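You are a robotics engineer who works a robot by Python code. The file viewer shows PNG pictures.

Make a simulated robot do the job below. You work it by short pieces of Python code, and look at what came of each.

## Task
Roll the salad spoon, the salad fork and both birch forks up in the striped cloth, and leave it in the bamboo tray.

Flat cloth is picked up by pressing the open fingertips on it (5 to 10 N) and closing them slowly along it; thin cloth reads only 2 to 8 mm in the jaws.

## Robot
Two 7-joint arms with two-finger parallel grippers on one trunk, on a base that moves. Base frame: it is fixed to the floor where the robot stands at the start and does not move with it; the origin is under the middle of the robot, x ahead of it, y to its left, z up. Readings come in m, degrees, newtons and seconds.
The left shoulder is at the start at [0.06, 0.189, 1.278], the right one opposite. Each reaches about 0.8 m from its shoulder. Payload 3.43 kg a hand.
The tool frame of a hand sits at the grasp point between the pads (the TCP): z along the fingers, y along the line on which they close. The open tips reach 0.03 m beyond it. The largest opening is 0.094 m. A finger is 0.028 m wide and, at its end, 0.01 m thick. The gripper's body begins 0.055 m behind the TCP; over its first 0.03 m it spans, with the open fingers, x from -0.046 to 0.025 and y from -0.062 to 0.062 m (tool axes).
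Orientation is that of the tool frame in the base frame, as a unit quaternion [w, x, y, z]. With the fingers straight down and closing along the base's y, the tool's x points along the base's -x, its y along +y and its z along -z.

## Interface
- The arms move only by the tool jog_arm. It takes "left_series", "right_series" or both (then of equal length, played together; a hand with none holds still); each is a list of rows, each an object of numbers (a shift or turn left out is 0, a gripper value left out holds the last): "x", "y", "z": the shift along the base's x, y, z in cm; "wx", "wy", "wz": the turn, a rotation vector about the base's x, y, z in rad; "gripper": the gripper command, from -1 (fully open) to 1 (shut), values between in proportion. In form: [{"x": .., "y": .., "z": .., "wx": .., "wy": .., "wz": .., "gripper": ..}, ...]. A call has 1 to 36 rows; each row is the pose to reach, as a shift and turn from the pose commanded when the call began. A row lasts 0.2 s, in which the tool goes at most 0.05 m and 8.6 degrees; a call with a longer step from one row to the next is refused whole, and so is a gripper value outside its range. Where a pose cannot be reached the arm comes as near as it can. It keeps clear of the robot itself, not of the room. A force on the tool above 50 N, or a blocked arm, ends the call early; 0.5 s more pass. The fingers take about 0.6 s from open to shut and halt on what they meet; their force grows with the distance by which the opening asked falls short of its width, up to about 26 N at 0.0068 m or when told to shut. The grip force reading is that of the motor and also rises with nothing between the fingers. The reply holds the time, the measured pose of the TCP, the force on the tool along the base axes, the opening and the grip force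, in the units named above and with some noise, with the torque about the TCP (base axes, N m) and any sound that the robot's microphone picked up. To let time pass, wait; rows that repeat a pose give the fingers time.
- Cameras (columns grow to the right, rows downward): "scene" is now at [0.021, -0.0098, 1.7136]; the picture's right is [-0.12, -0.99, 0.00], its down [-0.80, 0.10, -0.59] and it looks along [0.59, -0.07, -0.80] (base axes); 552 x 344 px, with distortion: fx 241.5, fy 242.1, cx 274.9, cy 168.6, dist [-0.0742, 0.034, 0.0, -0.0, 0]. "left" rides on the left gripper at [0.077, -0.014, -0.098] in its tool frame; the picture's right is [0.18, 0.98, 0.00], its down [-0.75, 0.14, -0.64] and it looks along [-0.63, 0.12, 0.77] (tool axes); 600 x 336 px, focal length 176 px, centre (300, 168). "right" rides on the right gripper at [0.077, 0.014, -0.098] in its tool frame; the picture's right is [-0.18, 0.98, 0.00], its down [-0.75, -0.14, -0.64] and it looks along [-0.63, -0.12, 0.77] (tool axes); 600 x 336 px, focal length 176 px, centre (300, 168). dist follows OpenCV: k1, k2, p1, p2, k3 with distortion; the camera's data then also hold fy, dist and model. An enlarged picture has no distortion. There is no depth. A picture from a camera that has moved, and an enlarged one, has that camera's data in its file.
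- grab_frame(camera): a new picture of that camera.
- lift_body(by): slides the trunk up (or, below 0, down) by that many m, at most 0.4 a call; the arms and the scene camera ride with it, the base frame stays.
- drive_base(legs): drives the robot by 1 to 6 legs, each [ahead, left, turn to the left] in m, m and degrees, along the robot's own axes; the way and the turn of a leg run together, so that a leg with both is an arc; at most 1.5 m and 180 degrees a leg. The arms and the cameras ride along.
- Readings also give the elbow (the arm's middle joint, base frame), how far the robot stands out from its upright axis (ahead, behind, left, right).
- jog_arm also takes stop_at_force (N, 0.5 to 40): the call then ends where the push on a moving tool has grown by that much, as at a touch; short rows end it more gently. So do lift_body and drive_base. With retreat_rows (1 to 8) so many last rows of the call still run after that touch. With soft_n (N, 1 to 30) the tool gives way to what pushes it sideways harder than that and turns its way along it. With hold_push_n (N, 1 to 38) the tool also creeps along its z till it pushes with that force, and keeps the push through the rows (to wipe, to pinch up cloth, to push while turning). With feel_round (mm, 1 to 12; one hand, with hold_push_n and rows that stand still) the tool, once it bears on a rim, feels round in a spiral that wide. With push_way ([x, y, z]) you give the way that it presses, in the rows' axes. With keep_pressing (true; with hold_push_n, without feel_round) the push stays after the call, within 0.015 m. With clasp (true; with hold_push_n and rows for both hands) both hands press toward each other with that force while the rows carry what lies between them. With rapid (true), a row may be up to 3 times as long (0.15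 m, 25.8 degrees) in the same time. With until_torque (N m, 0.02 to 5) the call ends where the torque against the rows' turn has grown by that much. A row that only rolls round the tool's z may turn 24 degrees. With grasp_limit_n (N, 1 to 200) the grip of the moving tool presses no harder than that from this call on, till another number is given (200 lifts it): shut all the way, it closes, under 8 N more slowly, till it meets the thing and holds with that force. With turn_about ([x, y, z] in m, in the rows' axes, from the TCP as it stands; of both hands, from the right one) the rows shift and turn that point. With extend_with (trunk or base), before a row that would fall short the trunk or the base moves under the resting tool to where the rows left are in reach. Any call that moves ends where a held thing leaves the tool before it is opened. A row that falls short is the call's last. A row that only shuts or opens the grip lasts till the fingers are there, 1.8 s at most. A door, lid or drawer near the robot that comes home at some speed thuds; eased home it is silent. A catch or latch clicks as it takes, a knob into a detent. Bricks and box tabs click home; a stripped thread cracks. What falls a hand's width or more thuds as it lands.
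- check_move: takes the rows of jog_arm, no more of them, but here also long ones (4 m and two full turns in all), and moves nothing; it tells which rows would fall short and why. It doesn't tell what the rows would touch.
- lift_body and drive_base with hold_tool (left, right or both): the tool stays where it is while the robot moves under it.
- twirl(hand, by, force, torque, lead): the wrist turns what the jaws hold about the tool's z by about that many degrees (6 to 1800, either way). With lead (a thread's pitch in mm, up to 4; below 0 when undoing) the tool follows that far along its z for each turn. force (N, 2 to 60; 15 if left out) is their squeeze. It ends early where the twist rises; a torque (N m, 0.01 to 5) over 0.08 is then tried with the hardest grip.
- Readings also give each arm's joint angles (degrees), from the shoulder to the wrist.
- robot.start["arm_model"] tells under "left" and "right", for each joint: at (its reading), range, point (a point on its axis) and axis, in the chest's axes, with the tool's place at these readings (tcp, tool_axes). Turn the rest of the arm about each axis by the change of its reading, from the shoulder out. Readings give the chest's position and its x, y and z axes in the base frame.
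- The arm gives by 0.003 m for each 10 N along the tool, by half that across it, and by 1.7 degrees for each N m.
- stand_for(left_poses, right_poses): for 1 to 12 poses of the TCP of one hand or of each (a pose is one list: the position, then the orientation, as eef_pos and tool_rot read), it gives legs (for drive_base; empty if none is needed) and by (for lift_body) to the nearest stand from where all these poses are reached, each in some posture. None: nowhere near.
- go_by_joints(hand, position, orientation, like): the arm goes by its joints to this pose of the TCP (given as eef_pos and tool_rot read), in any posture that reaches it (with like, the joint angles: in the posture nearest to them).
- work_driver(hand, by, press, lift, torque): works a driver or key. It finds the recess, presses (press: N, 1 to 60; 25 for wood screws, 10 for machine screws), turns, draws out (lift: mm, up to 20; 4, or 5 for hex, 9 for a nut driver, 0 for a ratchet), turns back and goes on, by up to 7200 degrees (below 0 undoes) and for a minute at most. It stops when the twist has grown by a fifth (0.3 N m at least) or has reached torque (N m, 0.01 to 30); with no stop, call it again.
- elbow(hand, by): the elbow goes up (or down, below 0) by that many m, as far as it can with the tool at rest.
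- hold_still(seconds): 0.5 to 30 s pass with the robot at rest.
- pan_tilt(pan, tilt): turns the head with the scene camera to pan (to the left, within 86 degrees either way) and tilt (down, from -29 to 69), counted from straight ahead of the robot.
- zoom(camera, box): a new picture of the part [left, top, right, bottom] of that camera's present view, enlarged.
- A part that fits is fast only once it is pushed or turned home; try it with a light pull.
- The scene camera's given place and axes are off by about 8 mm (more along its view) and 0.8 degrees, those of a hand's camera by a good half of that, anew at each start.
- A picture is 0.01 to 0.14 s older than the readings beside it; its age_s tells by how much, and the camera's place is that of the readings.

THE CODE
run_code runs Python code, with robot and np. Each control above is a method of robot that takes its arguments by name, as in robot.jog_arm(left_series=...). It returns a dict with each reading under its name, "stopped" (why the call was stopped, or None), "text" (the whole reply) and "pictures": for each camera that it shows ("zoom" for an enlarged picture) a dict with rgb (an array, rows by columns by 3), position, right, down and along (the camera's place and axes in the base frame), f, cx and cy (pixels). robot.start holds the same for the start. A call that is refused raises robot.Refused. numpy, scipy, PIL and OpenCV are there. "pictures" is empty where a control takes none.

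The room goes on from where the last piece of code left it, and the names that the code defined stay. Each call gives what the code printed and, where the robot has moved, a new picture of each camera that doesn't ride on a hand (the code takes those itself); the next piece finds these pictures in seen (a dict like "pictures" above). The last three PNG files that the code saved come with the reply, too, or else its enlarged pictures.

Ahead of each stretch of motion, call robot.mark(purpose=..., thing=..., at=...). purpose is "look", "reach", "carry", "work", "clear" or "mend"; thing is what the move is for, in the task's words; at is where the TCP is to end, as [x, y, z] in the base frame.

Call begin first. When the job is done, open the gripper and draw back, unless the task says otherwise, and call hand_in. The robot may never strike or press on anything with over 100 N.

Request:
begin()

```text
The code runs in /workdir/runs/start0.
clock: 0.0
left_eef_pos: [0.3957, 0.1237, 1.1365]
left_tool_rot: [-0.001, -0.001, 1.0, 0.0]
left_ft_force: [0.0, -0.3, 0.2]
left_wrist_torque: [-0.01, -0.01, 0.01]
left_grip_width: 0.0941
left_grasp_force: 0.3
left_joint angles: [-11.1, 15.5, 17.7, 112.2, 0.0, 34.6, 11.1]
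left_elbow: [0.2124, 0.1574, 1.5465]
right_eef_pos: [0.3108, -0.162, 1.2001]
right_tool_rot: [-0.001, 0.001, 1.0, 0.0]
right_ft_force: [-1.3, -0.1, -0.1]
right_wrist_torque: [-0.01, -0.01, 0.0]
right_grip_width: 0.0941
right_grasp_force: 0.0
right_joint angles: [-6.3, -2.3, 9.9, 131.9, 0.0, 40.6, 6.3]
right_elbow: [0.11, -0.1829, 1.5884]
trunk travel left (down, up): [-0.85, 0.14]
robot x, y, heading: [-0.0006, -0.0005, -0.1]
stands out: [0.444, 0.23, 0.266, 0.261]
chest position: [0.0017, 0.0003, 1.2764]
chest axes: [[1.0, 0.0, -0.001], [0.0, 1.0, 0.0001], [0.001, -0.0001, 1.0]]
head pan, tilt: [-6.9, 53.5]
at 0 s; pictures: scene
```

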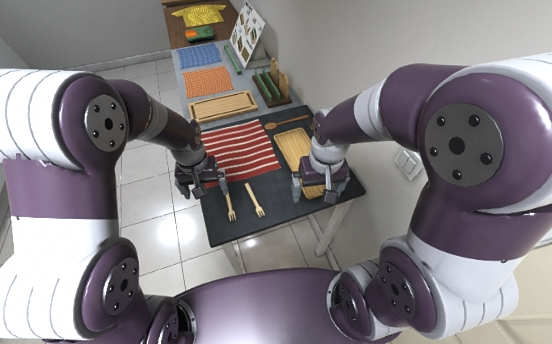

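```python
from PIL import Image
import json
print(robot.start.keys())
for k,v in robot.start.items():
    if k not in ('pictures',): print(k, v)
p=robot.start['pictures']['scene']
print({k:v for k,v in p.items() if k!='rgb'})
z=robot.zoom(camera='scene', box=[170,80,380,260])
print({k:v for k,v in z['pictures']['zoom'].items() if k!='rgb'}, z['pictures']['zoom']['rgb'].shape)
Image.fromarray(z['pictures']['zoom']['rgb']).save('z0.png')
l=robot.grab_frame(camera='left'); r=robot.grab_frame(camera='right')
Image.fromarray(l['pictures']['left']['rgb']).resize((1200,672),Image.LANCZOS).save('l.png')
Image.fromarray(r['pictures']['right']['rgb']).resize((1200,672),Image.LANCZOS).save('r.png')
```

```text
dict_keys(['stopped', 'text', 'clock', 'left_eef_pos', 'left_tool_rot', 'left_ft_force', 'left_wrist_torque', 'left_grip_width', 'left_grasp_force', 'left_joint angles', 'left_elbow', 'right_eef_pos', 'right_tool_rot', 'right_ft_force', 'right_wrist_torque', 'right_grip_width', 'right_grasp_force', 'right_joint angles', 'right_elbow', 'trunk travel left (down, up)', 'robot x, y, heading', 'stands out', 'chest position', 'chest axes', 'head pan, tilt', 'pictures', 'arm_model'])
stopped None
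text clock: 0.0
left_eef_pos: [0.3957, 0.1237, 1.1365]
left_tool_rot: [-0.001, -0.001, 1.0, 0.0]
left_ft_force: [0.0, -0.3, 0.2]
left_wrist_torque: [-0.01, -0.01, 0.01]
left_grip_width: 0.0941
left_grasp_force: 0.3
left_joint angles: [-11.1, 15.5, 17.7, 112.2, 0.0, 34.6, 11.1]
left_elbow: [0.2124, 0.1574, 1.5465]
right_eef_pos: [0.3108, -0.162, 1.2001]
right_tool_rot: [-0.001, 0.001, 1.0, 0.0]
right_ft_force: [-1.3, -0.1, -0.1]
right_wrist_torque: [-0.01, -0.01, 0.0]
right_grip_width: 0.0941
right_grasp_force: 0.0
right_joint angles: [-6.3, -2.3, 9.9, 131.9, 0.0, 40.6, 6.3]
right_elbow: [0.11, -0.1829, 1.5884]
trunk travel left (down, up): [-0.85, 0.14]
robot x, y, heading: [-0.0006, -0.0005, -0.1]
stands out: [0.444, 0.23, 0.266, 0.261]
chest position: [0.0017, 0.0003, 1.2764]
chest axes: [[1.0, 0.0, -0.001], [0.0, 1.0, 0.0001], [0.001, -0.0001, 1.0]]
head pan, tilt: [-6.9, 53.5]
clock 0.0
left_eef_pos [0.3957, 0.1237, 1.1365]
left_tool_rot [-0.001, -0.001, 1.0, 0.0]
left_ft_force [0.0, -0.3, 0.2]
left_wrist_torque [-0.01, -0.01, 0.01]
left_grip_width 0.0941
left_grasp_force 0.3
left_joint angles [-11.1, 15.5, 17.7, 112.2, 0.0, 34.6, 11.1]
left_elbow [0.2124, 0.1574, 1.5465]
right_eef_pos [0.3108, -0.162, 1.2001]
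right_tool_rot [-0.001, 0.001, 1.0, 0.0]
right_ft_force [-1.3, -0.1, -0.1]
right_wrist_torque [-0.01, -0.01, 0.0]
right_grip_width 0.0941
right_grasp_force 0.0
right_joint angles [-6.3, -2.3, 9.9, 131.9, 0.0, 40.6, 6.3]
right_elbow [0.11, -0.1829, 1.5884]
trunk travel left (down, up) [-0.85, 0.14]
robot x, y, heading [-0.0006, -0.0005, -0.1]
stands out [0.444, 0.23, 0.266, 0.261]
chest position [0.0017, 0.0003, 1.2764]
chest axes [[1.0, 0.0, -0.001], [0.0, 1.0, 0.0001], [0.001, -0.0001, 1.0]]
head pan, tilt [-6.9, 53.5]
arm_model {'left': {'at': [-11.09, 15.48, 17.71, 112.23, 0.0, 34.58, 11.09], 'range': [[-129.0, 129.0], [-18.0, 155.0], [-26.0, 95.0], [2.0, 147.0], [-164.0, 164.0], [-115.0, 55.0], [-172.0, 172.0]], 'point': [[0.0588, 0.189, -0.0996], [0.0587, 0.189, 0.0004], [0.1001, 0.1809, 0.1535], [0.2138, 0.1586, 0.2675], [0.2901, 0.1436, 0.216], [0.3927, 0.1235, 0.0646], [0.3927, 0.1235, -0.0054]], 'axis': [[-0.001, 0.0001, 1.0], [0.1923, 0.9813, 0.0001], [0.1923, 0.9813, 0.0001], [0.1923, 0.9813, 0.0001], [-0.5578, 0.1093, 0.8227], [0.1923, 0.9813, 0.0001], [-0.0011, 0.0001, 1.0]], 'slides': [False, False, False, False, False, False, False], 'tcp': [0.3929, 0.1235, -0.1404], 'tool_axes': [[-1.0, 0.0001, -0.0011], [0.0001, 1.0, -0.0001], [0.0011, -0.0001, -1.0]]}, 'right': {'at': [-6.32, -2.28, 9.86, 131.86, 0.0, 40.57, 6.31], 'range': [[-129.0, 129.0], [-18.0, 155.0], [-26.0, 95.0], [2.0, 147.0], [-164.0, 164.0], [-115.0, 55.0], [-172.0, 172.0]], 'point': [[0.0588, -0.1887, -0.0995], [0.0587, -0.1887, 0.0005], [0.0523, -0.1893, 0.1591], [0.1071, -0.1832, 0.312], [0.1893, -0.1741, 0.2689], [0.3083, -0.161, 0.1293], [0.3084, -0.161, 0.0593]], 'axis': [[0.001, -0.0001, -1.0], [-0.1101, 0.9939, -0.0002], [-0.1101, 0.9939, -0.0002], [-0.1101, 0.9939, -0.0002], [0.6472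, 0.0715, -0.759], [-0.1101, 0.9939, -0.0002], [0.0011, -0.0001, -1.0]], 'slides': [False, False, False, False, False, False, False], 'tcp': [0.3085, -0.161, -0.0757], 'tool_axes': [[-1.0, -0.0001, -0.0011], [-0.0001, 1.0, -0.0001], [0.0011, -0.0001, -1.0]]}}
{'position': array([ 0.021 , -0.0098,  1.7136]), 'right': array([-0.1198, -0.9928,  0.    ]), 'down': array([-0.7986,  0.0964, -0.5941]), 'along': array([ 0.5898, -0.0712, -0.8044]), 'f': 241.5, 'cx': 274.9, 'cy': 168.6, 'fy': 242.1, 'dist': array([-0.0742,  0.034 ,  0.    , -0.    ,  0.    ]), 'model': 'radial', 'age_s': 0.107}
{'position': array([ 0.021 , -0.0098,  1.7136]), 'right': array([-0.1198, -0.9928,  0.    ]), 'down': array([-0.7986,  0.0964, -0.5941]), 'along': array([ 0.5898, -0.0712, -0.8044]), 'f': 456.4, 'cx': 275.7, 'cy': 170.5, 'age_s': 0.107} (347, 552, 3)
at 0 s; pictures: z0.png, l.png, r.png
```

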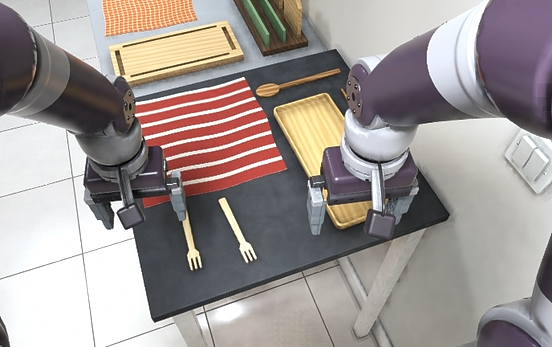

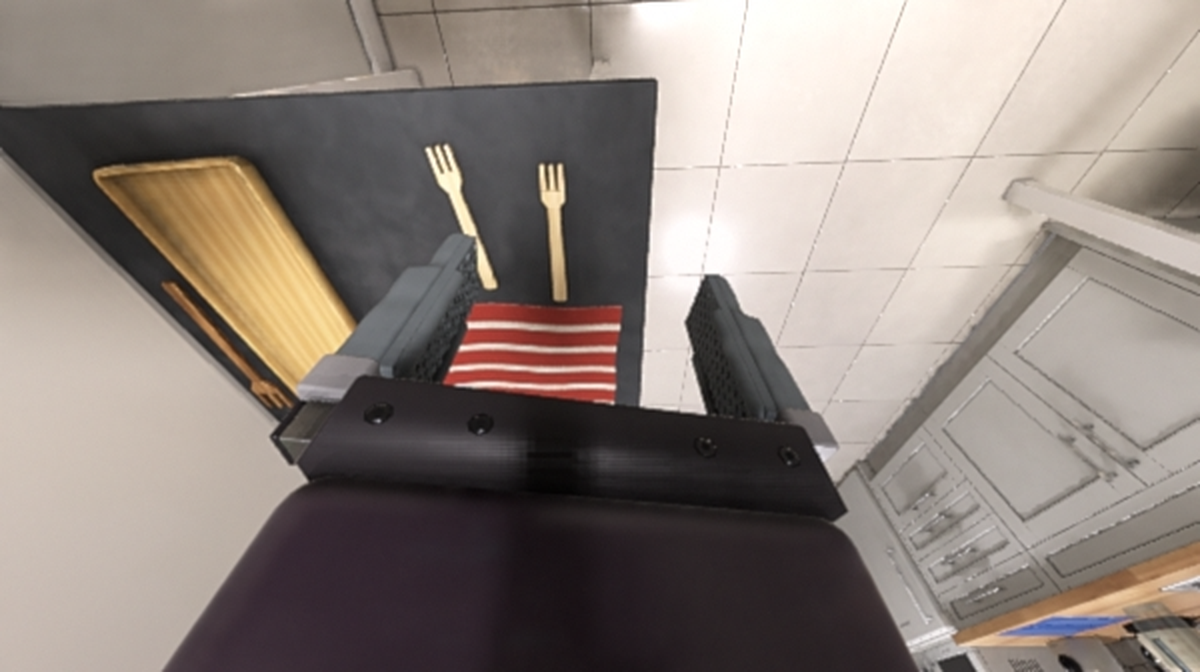

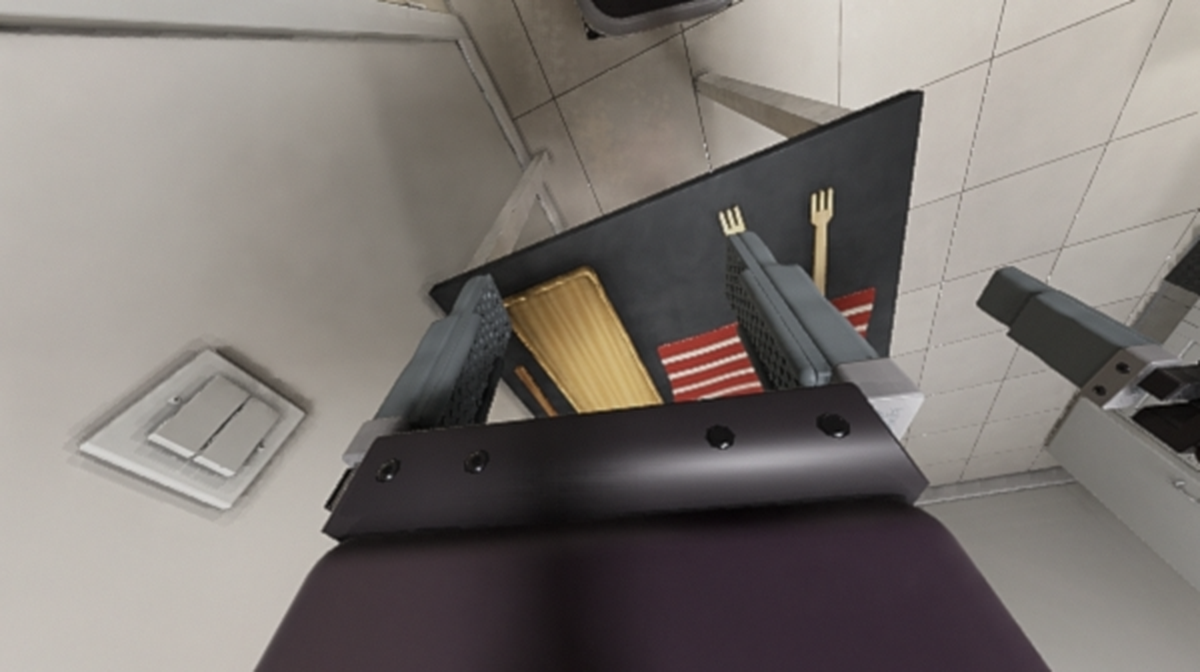

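```python
import cv2
def ray(p,u,v):
    fx=p['f']; fy=p.get('fy',fx)
    if 'dist' in p and p['dist'] is not None:
        K=np.array([[fx,0,p['cx']],[0,fy,p['cy']],[0,0,1.]])
        x,y=cv2.undistortPoints(np.array([[[u,v]]],float),K,np.array(p['dist'],float))[0,0]
    else:
        x,y=(u-p['cx'])/fx,(v-p['cy'])/fy
    d=np.array(p['along'])+x*np.array(p['right'])+y*np.array(p['down'])
    return np.array(p['position'],float),d/np.linalg.norm(d)
def onz(p,u,v,z):
    o,d=ray(p,u,v); return o+d*(z-o[2])/d[2]
def tri(obs):
    A=np.zeros((3,3));b=np.zeros(3);rs=[ray(*o) for o in obs]
    for o,d in rs:
        M=np.eye(3)-np.outer(d,d);A+=M;b+=M@o
    X=np.linalg.solve(A,b)
    return X,[round(float(np.linalg.norm(np.cross(X-o,d))),4) for o,d in rs]
def proj(p,X):
    X=np.atleast_2d(X)-np.array(p['position'])
    c=np.stack([X@np.array(p['right']),X@np.array(p['down']),X@np.array(p['along'])],1)
    x,y=c[:,0]/c[:,2],c[:,1]/c[:,2]
    if 'dist' in p and p['dist'] is not None:
        k=p['dist'];r2=x*x+y*y;s=1+k[0]*r2+k[1]*r2*r2+k[4]*r2**3;x=x*s;y=y*s
    return np.stack([x*p['f']+p['cx'],y*p.get('fy',p['f'])+p['cy']],1),c[:,2]
def save(p,name,s=2):
    im=Image.fromarray(p['rgb']); im.resize((im.width*s,im.height*s),Image.LANCZOS).save(name)
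def zm(cam,box):
    return robot.zoom(camera=cam,box=box)['pictures']['zoom']
Z0=z['pictures']['zoom'];L0=l['pictures']['left'];R0=r['pictures']['right']
for q in (L0,R0): print({k:v for k,v in q.items() if k!='rgb'})
h=lambda u,v:((u+.5)/2-.5,(v+.5)/2-.5)
print('corner near left',tri([(Z0,154,321),(L0,*h(657,79)),(R0,*h(921,91))]))
print('corner near right',tri([(Z0,450,215),(R0,*h(430,293))]))
print('fork1 tip',tri([(Z0,196,269),(L0,*h(551,164)),(R0,*h(822,190))]))
print('fork2 tip',tri([(Z0,251,261),(L0,*h(437,146)),(R0,*h(729,209))]))
print('cloth near right',tri([(Z0,287,169),(R0,*h(658,346))]))
za=zm('scene',[190,105,300,175]);zb=zm('scene',[250,100,360,170]);zc=zm('scene',[200,165,300,235])
save(za,'za.png');save(zb,'zb.png');save(zc,'zc.png')
```

```text
{'position': array([0.3177, 0.108 , 1.2323]), 'right': array([-0.1861,  0.9825,  0.0013]), 'down': array([0.7531, 0.1418, 0.6424]), 'along': array([ 0.631 ,  0.1205, -0.7664]), 'f': 176.4, 'cx': 300.0, 'cy': 168.0, 'age_s': 0.116}
{'position': array([ 0.2336, -0.1471,  1.2978]), 'right': array([ 1.831e-01,  9.831e-01, -9.000e-04]), 'down': array([ 0.7552, -0.1401,  0.6404]), 'along': array([ 0.6294, -0.118 , -0.7681]), 'f': 176.4, 'cx': 300.0, 'cy': 168.0, 'age_s': 0.092}
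corner near left (array([0.33157318, 0.17250234, 0.85340834]), [0.0116, 0.0111, 0.001])
corner near right (array([ 0.46127683, -0.43195584,  0.88340156]), [0.0075, 0.0075])
fork1 tip (array([0.41323952, 0.08770527, 0.87351217]), [0.0133, 0.0085, 0.0058])
fork2 tip (array([ 0.41568593, -0.01827509,  0.87690368]), [0.0102, 0.0047, 0.0069])
cloth near right (array([ 0.70989878, -0.12124261,  0.7734783 ]), [0.0017, 0.0017])
at 0 s; pictures: za.png, zb.png, zc.png
```

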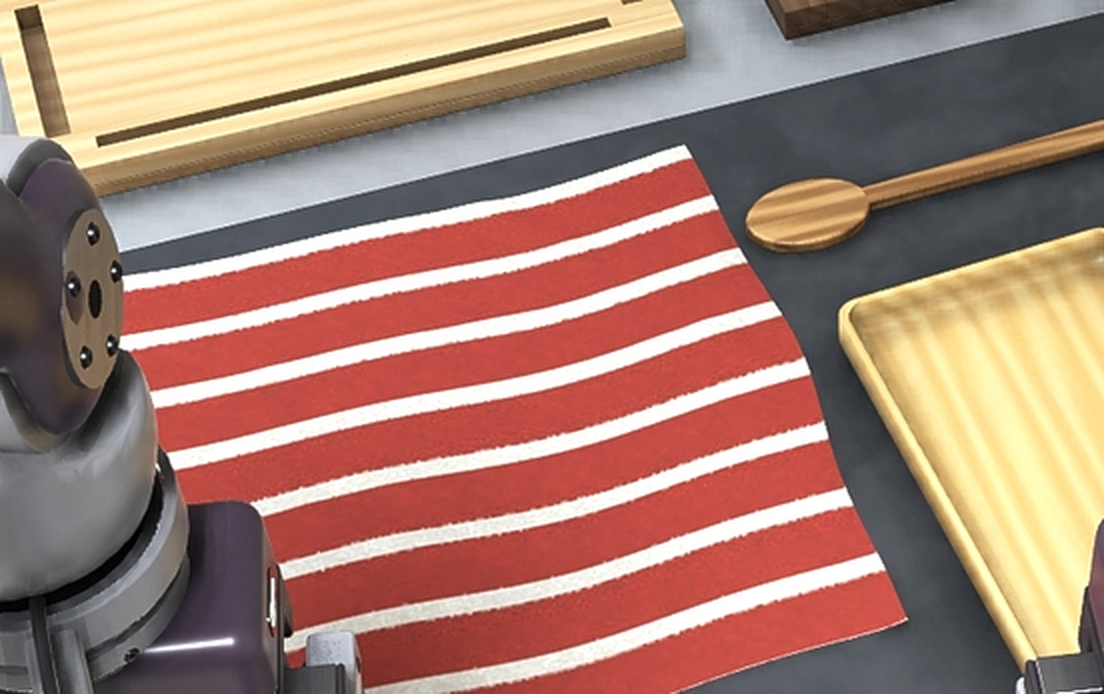

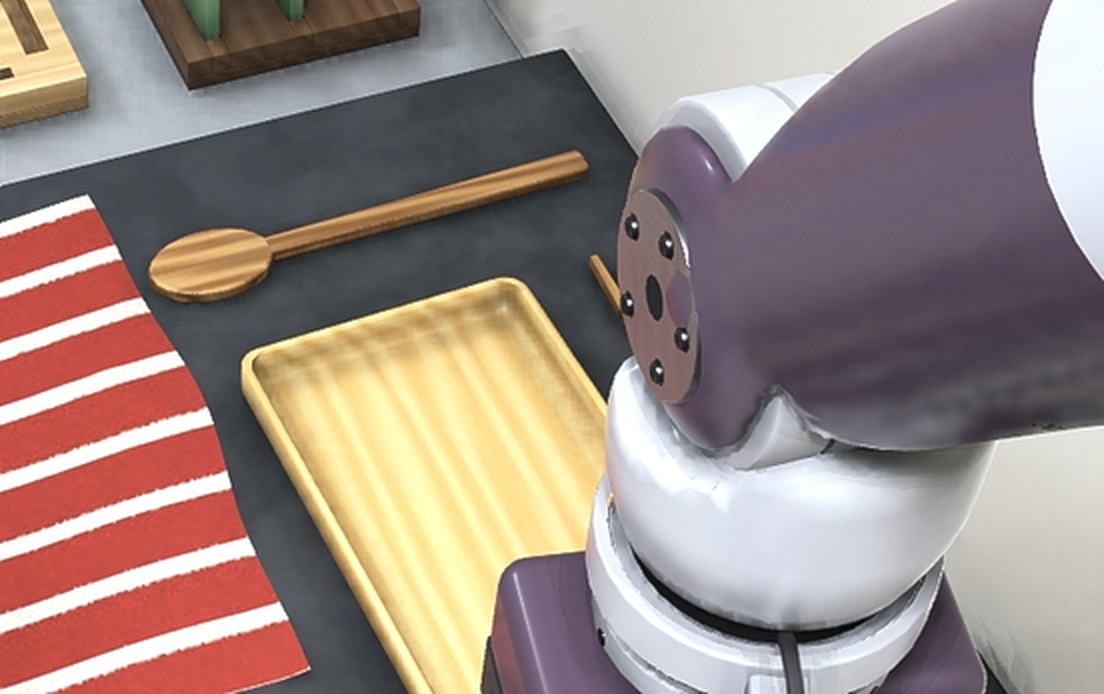

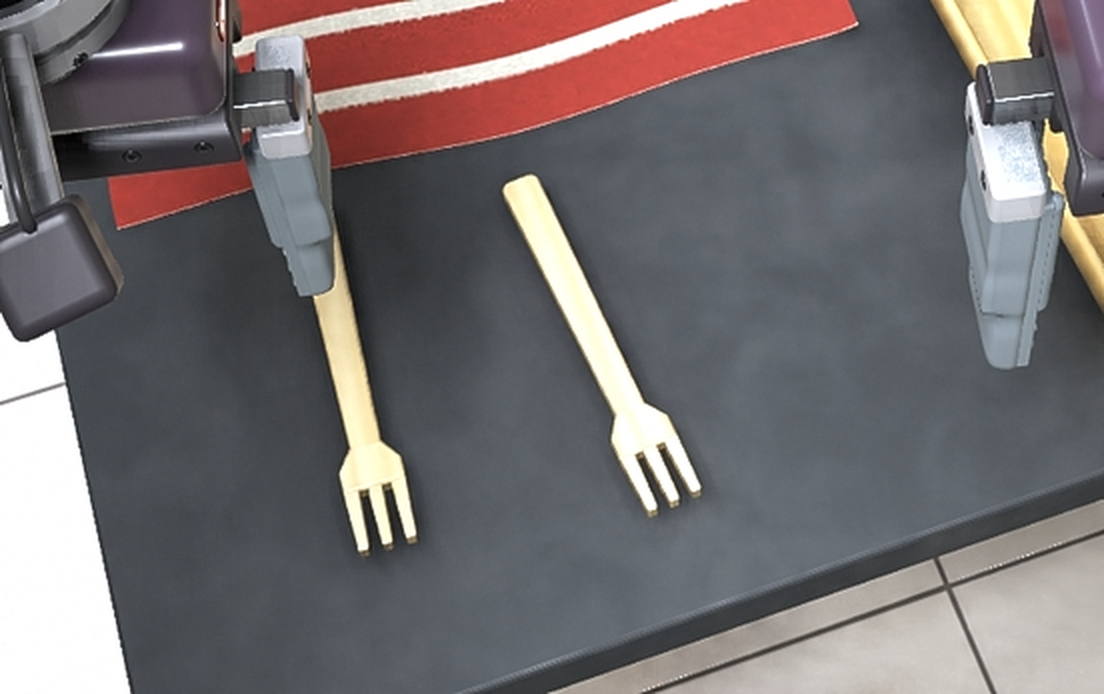

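```python
la=zm('left',[190,30,350,170]); ra=zm('right',[320,35,480,195]); lb=zm('left',[20,60,200,220])
save(la,'la.png');save(ra,'ra.png');save(lb,'lb.png')
for q in (la,ra,lb): print({k:v for k,v in q.items() if k!='rgb'},q['rgb'].shape)
```

```text
{'position': array([0.3177, 0.108 , 1.2323]), 'right': array([-0.1861,  0.9825,  0.0013]), 'down': array([0.7531, 0.1418, 0.6424]), 'along': array([ 0.631 ,  0.1205, -0.7664]), 'f': 423.5, 'cx': 372.0, 'cy': 331.2, 'age_s': 0.116} (336, 600, 3)
{'position': array([ 0.2336, -0.1471,  1.2978]), 'right': array([ 1.831e-01,  9.831e-01, -9.000e-04]), 'down': array([ 0.7552, -0.1401,  0.6404]), 'along': array([ 0.6294, -0.118 , -0.7681]), 'f': 370.5, 'cx': 90.0, 'cy': 279.3, 'age_s': 0.092} (336, 600, 3)
{'position': array([0.3177, 0.108 , 1.2323]), 'right': array([-0.1861,  0.9825,  0.0013]), 'down': array([0.7531, 0.1418, 0.6424]), 'along': array([ 0.631 ,  0.1205, -0.7664]), 'f': 370.5, 'cx': 630.0, 'cy': 226.8, 'age_s': 0.116} (336, 600, 3)
at 0 s; pictures: la.png, ra.png, lb.png
```

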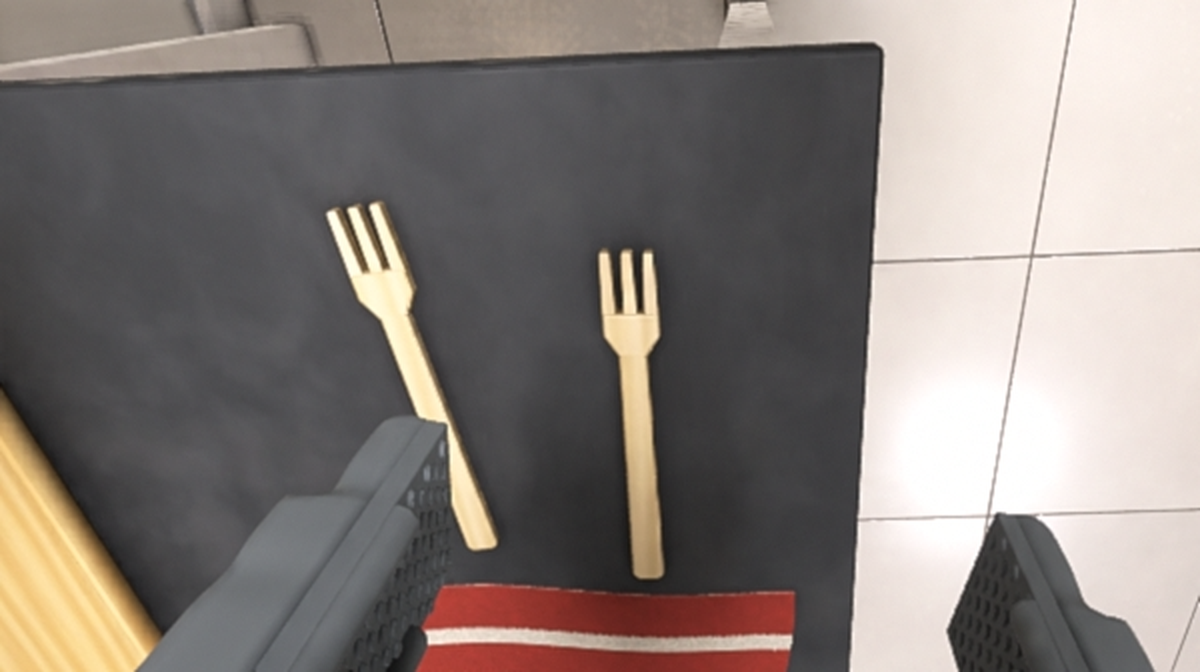

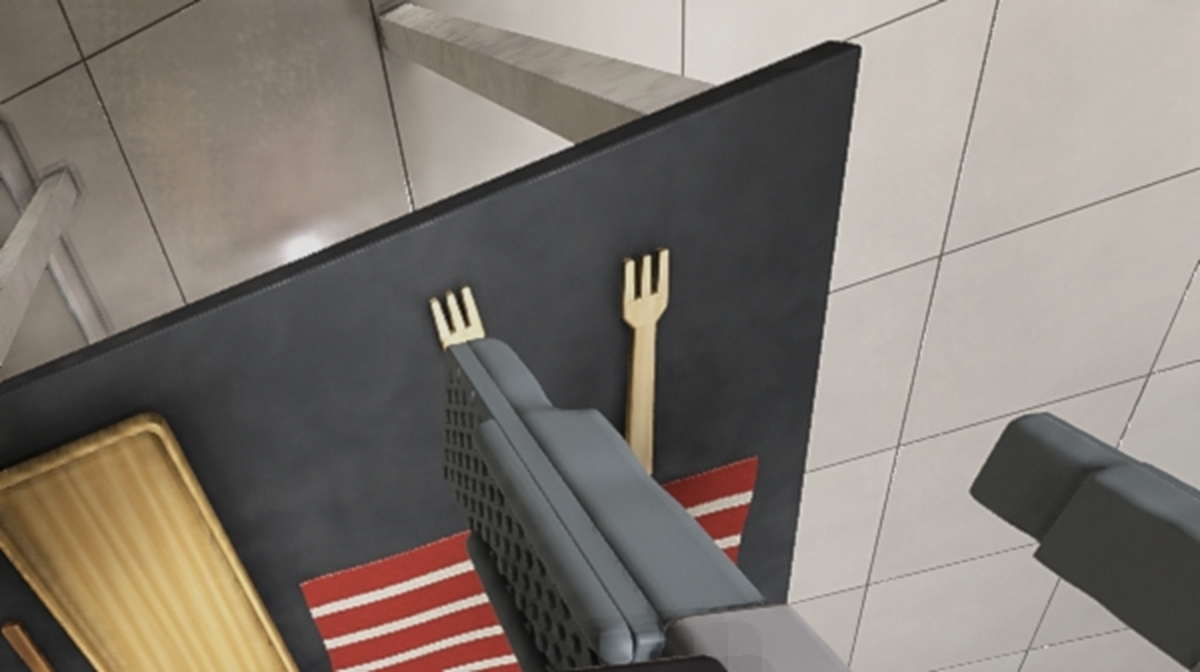

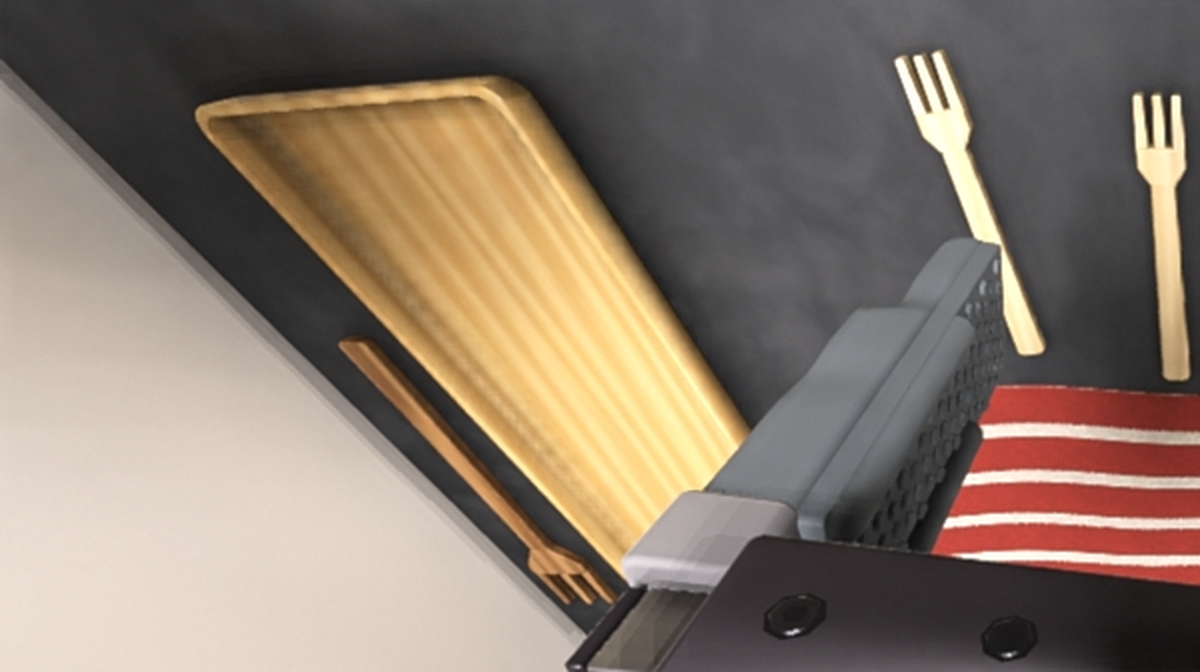

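```python
from scipy.optimize import least_squares
from scipy.spatial.transform import Rotation as Rot
obs={
 'f1tip':[(zc,*h(388,546)),(la,*h(627,252)),(ra,*h(647,256))],
 'f2tip':[(zc,*h(675,502)),(la,*h(354,208)),(ra,*h(451,293))],
 'f1neck':[(zc,*h(365,443)),(la,*h(633,357)),(ra,*h(646,326))],
 'f2end':[(zc,*h(519,179)),(la,*h(483,548))],
 'clothNL':[(zc,*h(118,229)),(la,*h(795,591)),(ra,*h(758,457))],
 'clothNR':[(zc,*h(858,25)),(ra,*h(301,584))],
 'tabNL':[(Z0,154,318),(la,*h(882,50)),(ra,*h(859,49))],
}
for k,o in obs.items():
    print(k,tri(o), tri(o[1:]) if len(o)>2 else '')
```

```text
f1tip (array([0.41442026, 0.08792745, 0.87410782]), [0.0123, 0.008, 0.0049]) (array([0.41247771, 0.0804481 , 0.87751736]), [0.0011, 0.0011])
f2tip (array([ 0.4168698 , -0.01838161,  0.87650183]), [0.0093, 0.0041, 0.0064]) (array([ 0.41659887, -0.02339988,  0.87294545]), [0.002, 0.002])
f1neck (array([0.45568689, 0.0949537 , 0.87663044]), [0.0133, 0.0085, 0.0053]) (array([0.45238293, 0.08694367, 0.88016724]), [0.0005, 0.0005])
f2end (array([0.52671518, 0.03805136, 0.93819991]), [0.0059, 0.0059]) 
clothNL (array([0.57709755, 0.19802585, 0.85724429]), [0.0153, 0.0138, 0.0017]) (array([0.55991106, 0.18024228, 0.87704008]), [0.0013, 0.0013])
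clothNR (array([ 0.7090741 , -0.12131435,  0.77918682]), [0.0, 0.0]) 
tabNL (array([0.33344846, 0.17165284, 0.86029988]), [0.0108, 0.01, 0.001]) (array([0.33231774, 0.16013611, 0.87405955]), [0.0017, 0.0017])
at 0 s; pictures: none, as the robot has not moved
```

```python
ZT=0.874
for k,o in obs.items():
    print(k,[np.round(onz(*q,ZT)[:2],4) for q in o])
def corr(p,rv,dt):
    q=dict(p);R=Rot.from_rotvec(rv).as_matrix()
    # correction in the camera's own axes
    A=np.stack([p['right'],p['down'],p['along']],1)
    B=A@R
    q['right'],q['down'],q['along']=B[:,0],B[:,1],B[:,2]
    q['position']=np.array(p['position'])+A@np.array(dt)
    return q
camof={id(zc):0,id(Z0):0,id(la):1,id(ra):2}
names=list(obs)
hz={'f1tip':.006,'f2tip':.006,'f1neck':.006,'f2end':.006,'clothNL':.002,'clothNR':.002,'tabNL':0}
def res(x):
    C=x[:18].reshape(3,6);zt=x[18];P=x[19:].reshape(-1,2);r=[]
    for i,k in enumerate(names):
        X=np.r_[P[i],zt+hz[k]]
        for p,u,v in obs[k]:
            c=C[camof[id(p)]];q=corr(p,c[:3],c[3:])
            uv,_=proj(q,X); r+=list((uv[0]-[u,v])/1.0)
    for j,s in enumerate([1,.55,.55]):
        r+=list(C[j,:3]/(np.radians(.6)*s))+list(C[j,3:]/(.006*s))
    return np.array(r)
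x0=np.r_[np.zeros(18),ZT,np.array([onz(*obs[k][-1],ZT)[:2] for k in names]).ravel()]
s=least_squares(res,x0);print(s.cost,s.x[18]);C=s.x[:18].reshape(3,6);print(np.round(np.degrees(C[:,:3]),2),np.round(C[:,3:],4));print(dict(zip(names,np.round(s.x[19:].reshape(-1,2),4))))
print(np.round(s.fun,1))
```

```text
f1tip [array([0.416 , 0.1003]), array([0.4146, 0.0799]), array([0.4128, 0.0824])]
f2tip [array([ 0.4211, -0.0095]), array([ 0.4183, -0.0237]), array([ 0.414 , -0.0235])]
f1neck [array([0.4605, 0.1085]), array([0.4553, 0.0865]), array([0.455 , 0.0904])]
f2end [array([0.5762, 0.0427]), array([0.5637, 0.0232])]
clothNL [array([0.5714, 0.2092]), array([0.5604, 0.1809]), array([0.5639, 0.183 ])]
clothNR [array([ 0.6393, -0.11  ]), array([ 0.6221, -0.126 ])]
tabNL [array([0.3274, 0.1795]), array([0.334 , 0.1596]), array([0.3307, 0.1607])]
10.783019965424934 0.8464846254268791
[[-0.41  0.95  0.47]
 [-0.19  0.23  0.24]
 [-0.06 -0.2  -0.41]] [[ 0.0021  0.0005  0.0076]
 [ 0.0053  0.0011 -0.0019]
 [-0.0043  0.0006  0.0008]]
{'f1tip': array([0.4202, 0.086 ]), 'f2tip': array([ 0.4236, -0.0247]), 'f1neck': array([0.4643, 0.0934]), 'f2end': array([0.5801, 0.0251]), 'clothNL': array([0.5801, 0.1943]), 'clothNR': array([ 0.6452, -0.1311]), 'tabNL': array([0.335 , 0.1712])}
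[ 0.4 -0.5  0.5 -0.3  0.1 -0.2 -0.6 -0.2 -0.2 -0.8 -0.1  1.1  0.4  0.5
  0.9  0.5 -0.8  0.   0.1  0.4 -0.   0.5  0.2  0.1 -0.1  0.4  0.3 -0.3
  0.   0.   0.   0.  -1.1 -0.6 -0.5  0.1  0.  -0.5 -0.7  1.6  0.8  0.4
  0.1  1.3 -0.6  0.7  0.7  1.6  0.3 -0.6 -0.2 -0.6 -1.2 -1.3  0.2  0.2]
at 0 s; pictures: none, as the robot has not moved
```

```python
from PIL import ImageDraw
def top(p,z,xr=(0.3,1.05),yr=(-0.55,0.3),res=0.001,grid=0.05,name=None):
    xs=np.arange(xr[1],xr[0],-res);ys=np.arange(yr[1],yr[0],-res)
    X,Y=np.meshgrid(xs,ys,indexing='ij')
    uv,d=proj(p,np.stack([X.ravel(),Y.ravel(),np.full(X.size,z)],1))
    uv[d<=0]=-1
    im=cv2.remap(np.ascontiguousarray(p['rgb']),uv[:,0].reshape(X.shape).astype('f4'),uv[:,1].reshape(X.shape).astype('f4'),cv2.INTER_CUBIC)
    if name is None: return im
    return drawgrid(im,xr,yr,res,grid,name)
def drawgrid(im,xr,yr,res,grid,name):
    I=Image.fromarray(im);D=ImageDraw.Draw(I,'RGBA')
    for gx in np.arange(np.ceil(xr[0]/grid-1e-6)*grid,xr[1],grid):
        v=(xr[1]-gx)/res;D.line([(0,v),(I.width,v)],fill=(0,255,255,80));D.text((2,v-10),'%.2f'%gx,fill=(0,255,0,255))
    for gy in np.arange(np.ceil(yr[0]/grid-1e-6)*grid,yr[1],grid):
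        u=(yr[1]-gy)/res;D.line([(u,0),(u,I.height)],fill=(0,255,255,80));D.text((u+2,2),'%.2f'%gy,fill=(0,255,0,255))
    I.save(name);return im
zd=zm('scene',[185,85,375,255])
_=top(corr(zd,C[0,:3],C[0,3:]),0.848,xr=(0.3,1.15),yr=(-0.6,0.3),name='t0.png')
_=top(corr(L0,C[1,:3],C[1,3:]),0.848,xr=(0.3,1.15),yr=(-0.6,0.3),name='t1.png')
```

```text
at 0 s; pictures: t0.png, t1.png
```

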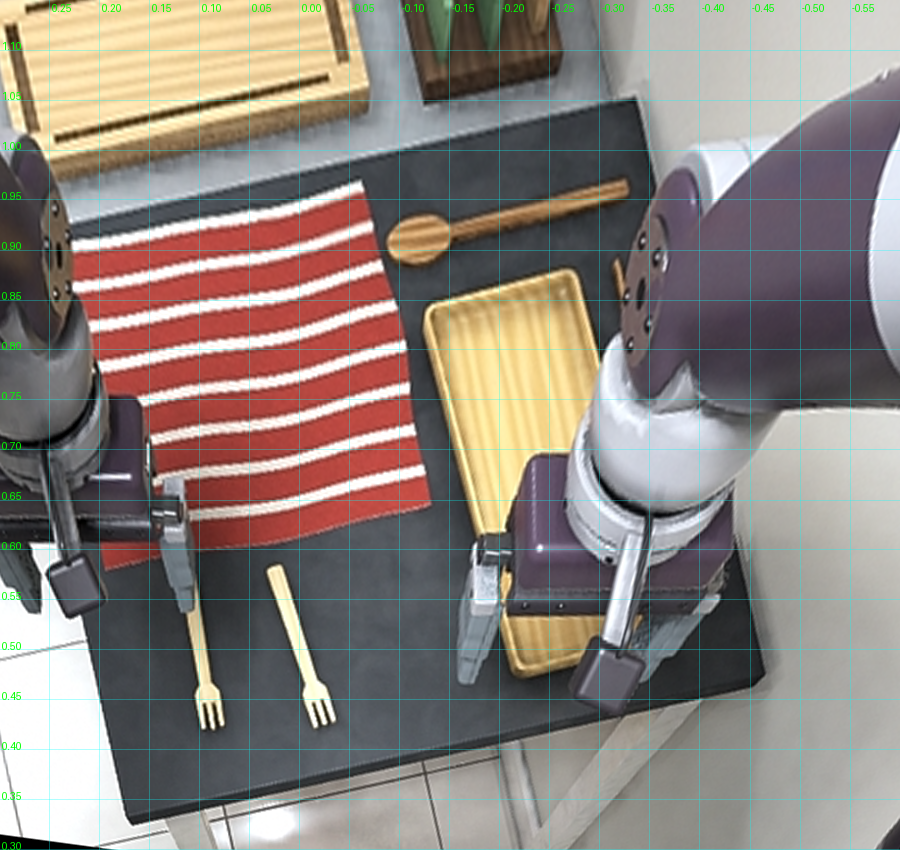

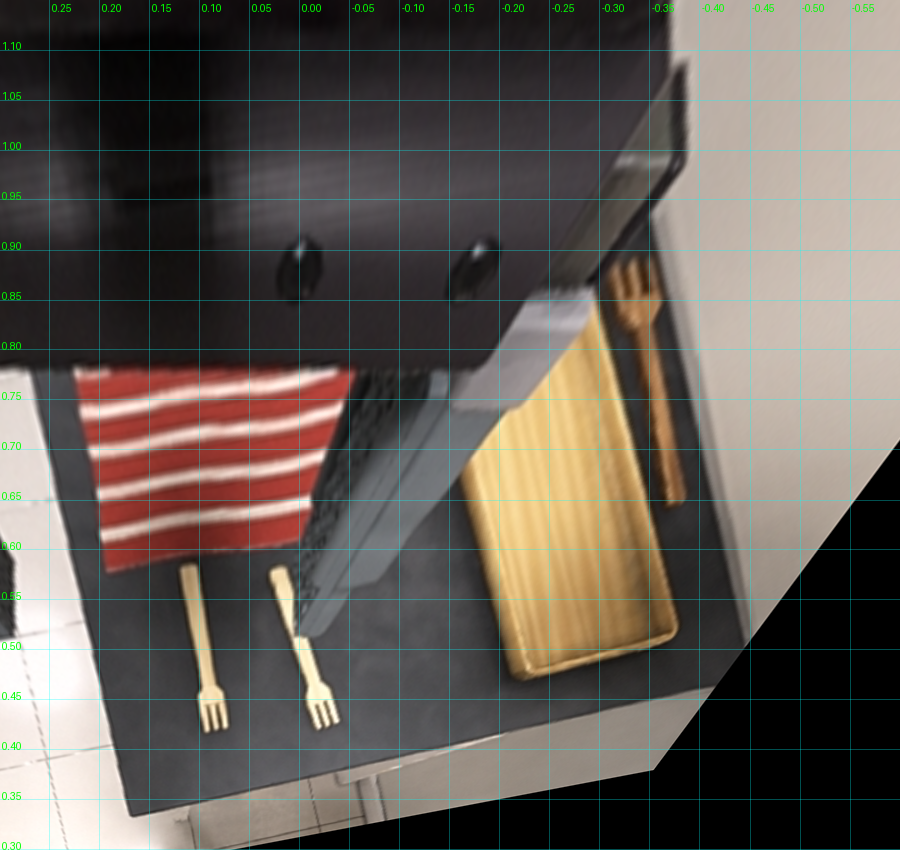

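```python
rb=zm('right',[150,0,400,140]);save(rb,'rb.png')
rc=zm('right',[0,0,300,170]);save(rc,'rc.png')
ze=zm('scene',[100,0,380,175]);save(ze,'ze.png')
TH=np.radians(12);U=np.array([np.cos(TH),np.sin(TH),0]);V=np.array([-np.sin(TH),np.cos(TH),0]);ZZ=np.array([0,0,1.])
def uv(X): return np.round([X@U,X@V,X[2]],4)
def W(u,v,z): return u*U+v*V+z*ZZ
def quat(R):
    q=Rot.from_matrix(R).as_quat();return [float(q[3]),float(q[0]),float(q[1]),float(q[2])]
def mat(q): return Rot.from_quat([q[1],q[2],q[3],q[0]]).as_matrix()
def frame(zd,yd):
    zd=np.array(zd,float);zd/=np.linalg.norm(zd);yd=np.array(yd,float);yd-=zd*(yd@zd);yd/=np.linalg.norm(yd)
    return np.stack([np.cross(yd,zd),yd,zd],1)
R0c=corr(R0,C[2,:3],C[2,3:])
for nm,pt in [('base front a',(620,37)),('base front b',(730,5))]:
    print(nm,[np.round(onz(R0c,*h(*pt),zz),3) for zz in (0.05,0.2,0.3)])
print('leg foot',uv(onz(R0c,*h(700,78),0)),uv(onz(R0c,*h(540,155),0)))
for nm,P,R in [('spoon',W(.87,-.37,.88),frame(-ZZ,U)),('sfork',W(.68,-.51,.88),frame(-ZZ-.35*V,V)),('farcloth',W(.92,-.1,.88),frame(-ZZ,V))]:
    t=robot.stand_for(right_poses=[list(map(float,P))+quat(R)]);print(nm,t['text'])
```

```text
base front a [array([ 0.232, -0.108,  0.05 ]), array([ 0.232, -0.113,  0.2  ]), array([ 0.232, -0.117,  0.3  ])]
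base front b [array([0.221, 0.18 , 0.05 ]), array([0.222, 0.14 , 0.2  ]), array([0.223, 0.113, 0.3  ])]
leg foot [0.3818 0.0349 0.    ] [ 0.3856 -0.5056  0.    ]
spoon legs: [[0.45, -0.15, 0.0]]
by: -0.1
sfork legs: [[0.3, -0.15, 0.0]]
by: 0.0
farcloth legs: [[0.45, 0.375, 0.0]]
by: 0.0
at 0 s; pictures: scene, rb.png, rc.png, ze.png
```

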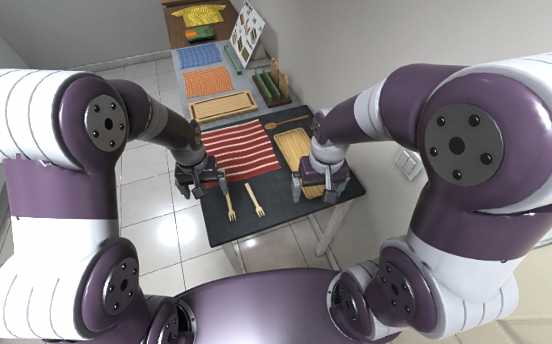

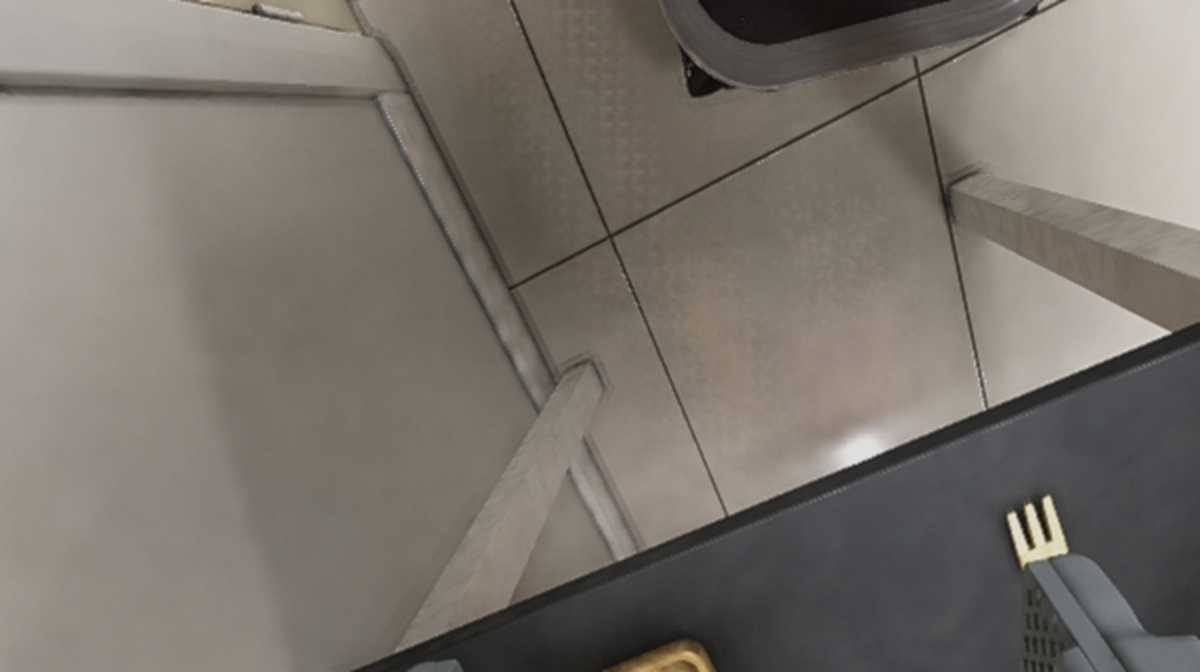

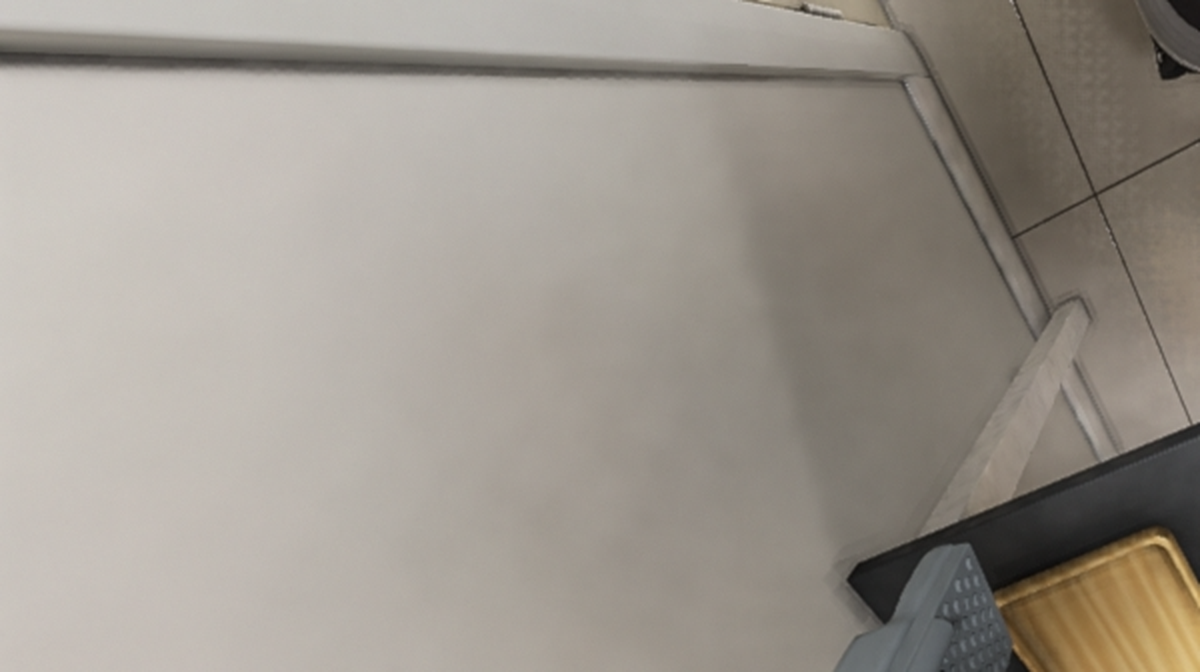

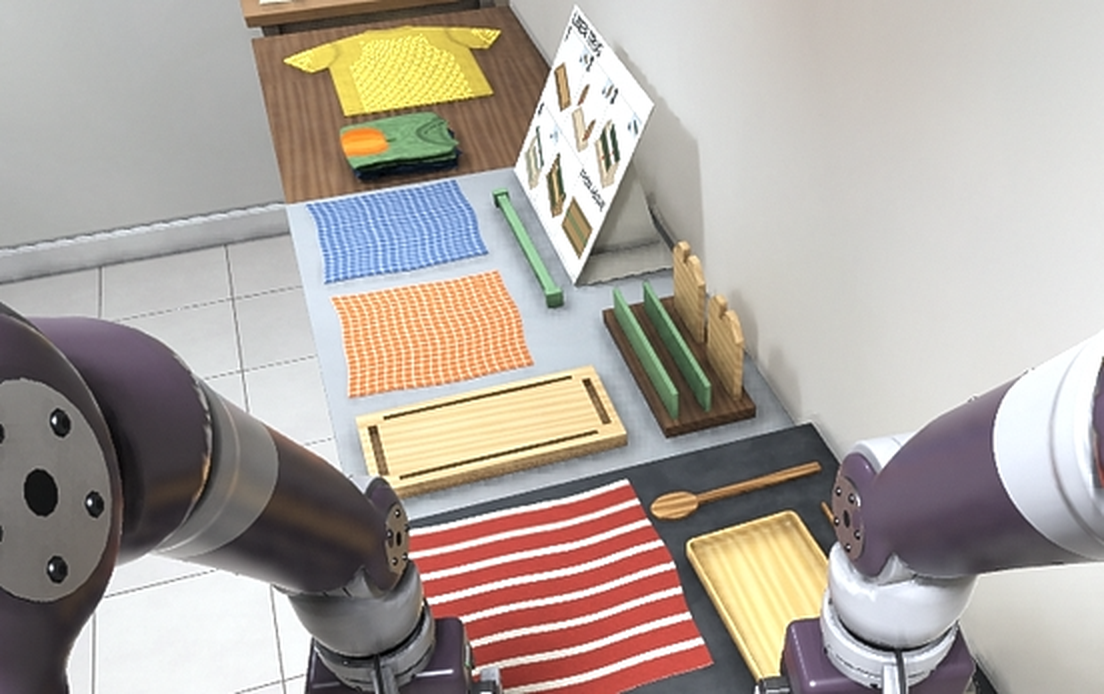

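```python
cR=lambda p:corr(p,C[2,:3],C[2,3:]); cL=lambda p:corr(p,C[1,:3],C[1,3:]); cS=lambda p:corr(p,C[0,:3],C[0,3:])
q=cR(rb)
for nm,pt in [('base side',(660,2)),('base corner',(700,70)),('base front',(790,88)),('base front2',(1000,25)),('base L',(1038,2)),('wheel',(692,96))]:
    print(nm,[np.round(onz(q,*h(*pt),zz),3)[:2] for zz in (0.0,0.1,0.2,0.3)])
for nm,pt in [('skirt bottom',(510,288)),('skirt bottom2',(412,95)),('skirt b3',(636,550)),('legR a',(570,365)),('legR b',(593,362)),('legR c',(604,390)),('legL a',(948,183)),('legL b',(978,172)),('legL c',(953,222)),('tile',(610,236)),('tile',(921,74))]:
    print(nm,uv(onz(q,*h(*pt),0)))
print('skirt top/wall',[uv(onz(q,*h(378,100),zz)) for zz in (.06,.08,.1)])
rd=zm('right',[270,0,420,60]);save(rd,'rd.png')
lc=zm('left',[120,0,420,100]);save(lc,'lc.png')
zf=zm('scene',[190,190,370,300]);save(zf,'zf.png')
```

```text
base side [array([ 0.138, -0.213]), array([ 0.145, -0.209]), array([ 0.153, -0.204]), array([ 0.16 , -0.199])]
base corner [array([ 0.202, -0.181]), array([ 0.205, -0.178]), array([ 0.207, -0.176]), array([ 0.209, -0.174])]
base front [array([ 0.237, -0.08 ]), array([ 0.236, -0.086]), array([ 0.236, -0.091]), array([ 0.236, -0.097])]
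base front2 [array([0.225, 0.159]), array([0.226, 0.135]), array([0.227, 0.111]), array([0.227, 0.087])]
base L [array([0.214, 0.2  ]), array([0.215, 0.173]), array([0.217, 0.145]), array([0.218, 0.118])]
wheel [array([ 0.223, -0.194]), array([ 0.224, -0.191]), array([ 0.225, -0.188]), array([ 0.225, -0.185])]
skirt bottom [ 0.2644 -0.5372  0.    ]
skirt bottom2 [ 0.0516 -0.5407  0.    ]
skirt b3 [ 0.6518 -0.5412  0.    ]
legR a [ 0.376  -0.5086  0.    ]
legR b [ 0.3847 -0.4771  0.    ]
legR c [ 0.4225 -0.4796  0.    ]
legL a [0.3732 0.0226 0.    ]
legL b [0.3764 0.0589 0.    ]
legL c [0.415  0.0196 0.    ]
tile [ 0.2634 -0.3884  0.    ]
tile [0.2607 0.0163 0.    ]
skirt top/wall [array([ 0.0473, -0.5628,  0.06  ]), array([ 0.0498, -0.5569,  0.08  ]), array([ 0.0522, -0.551 ,  0.1   ])]
at 0 s; pictures: rd.png, lc.png, zf.png
```

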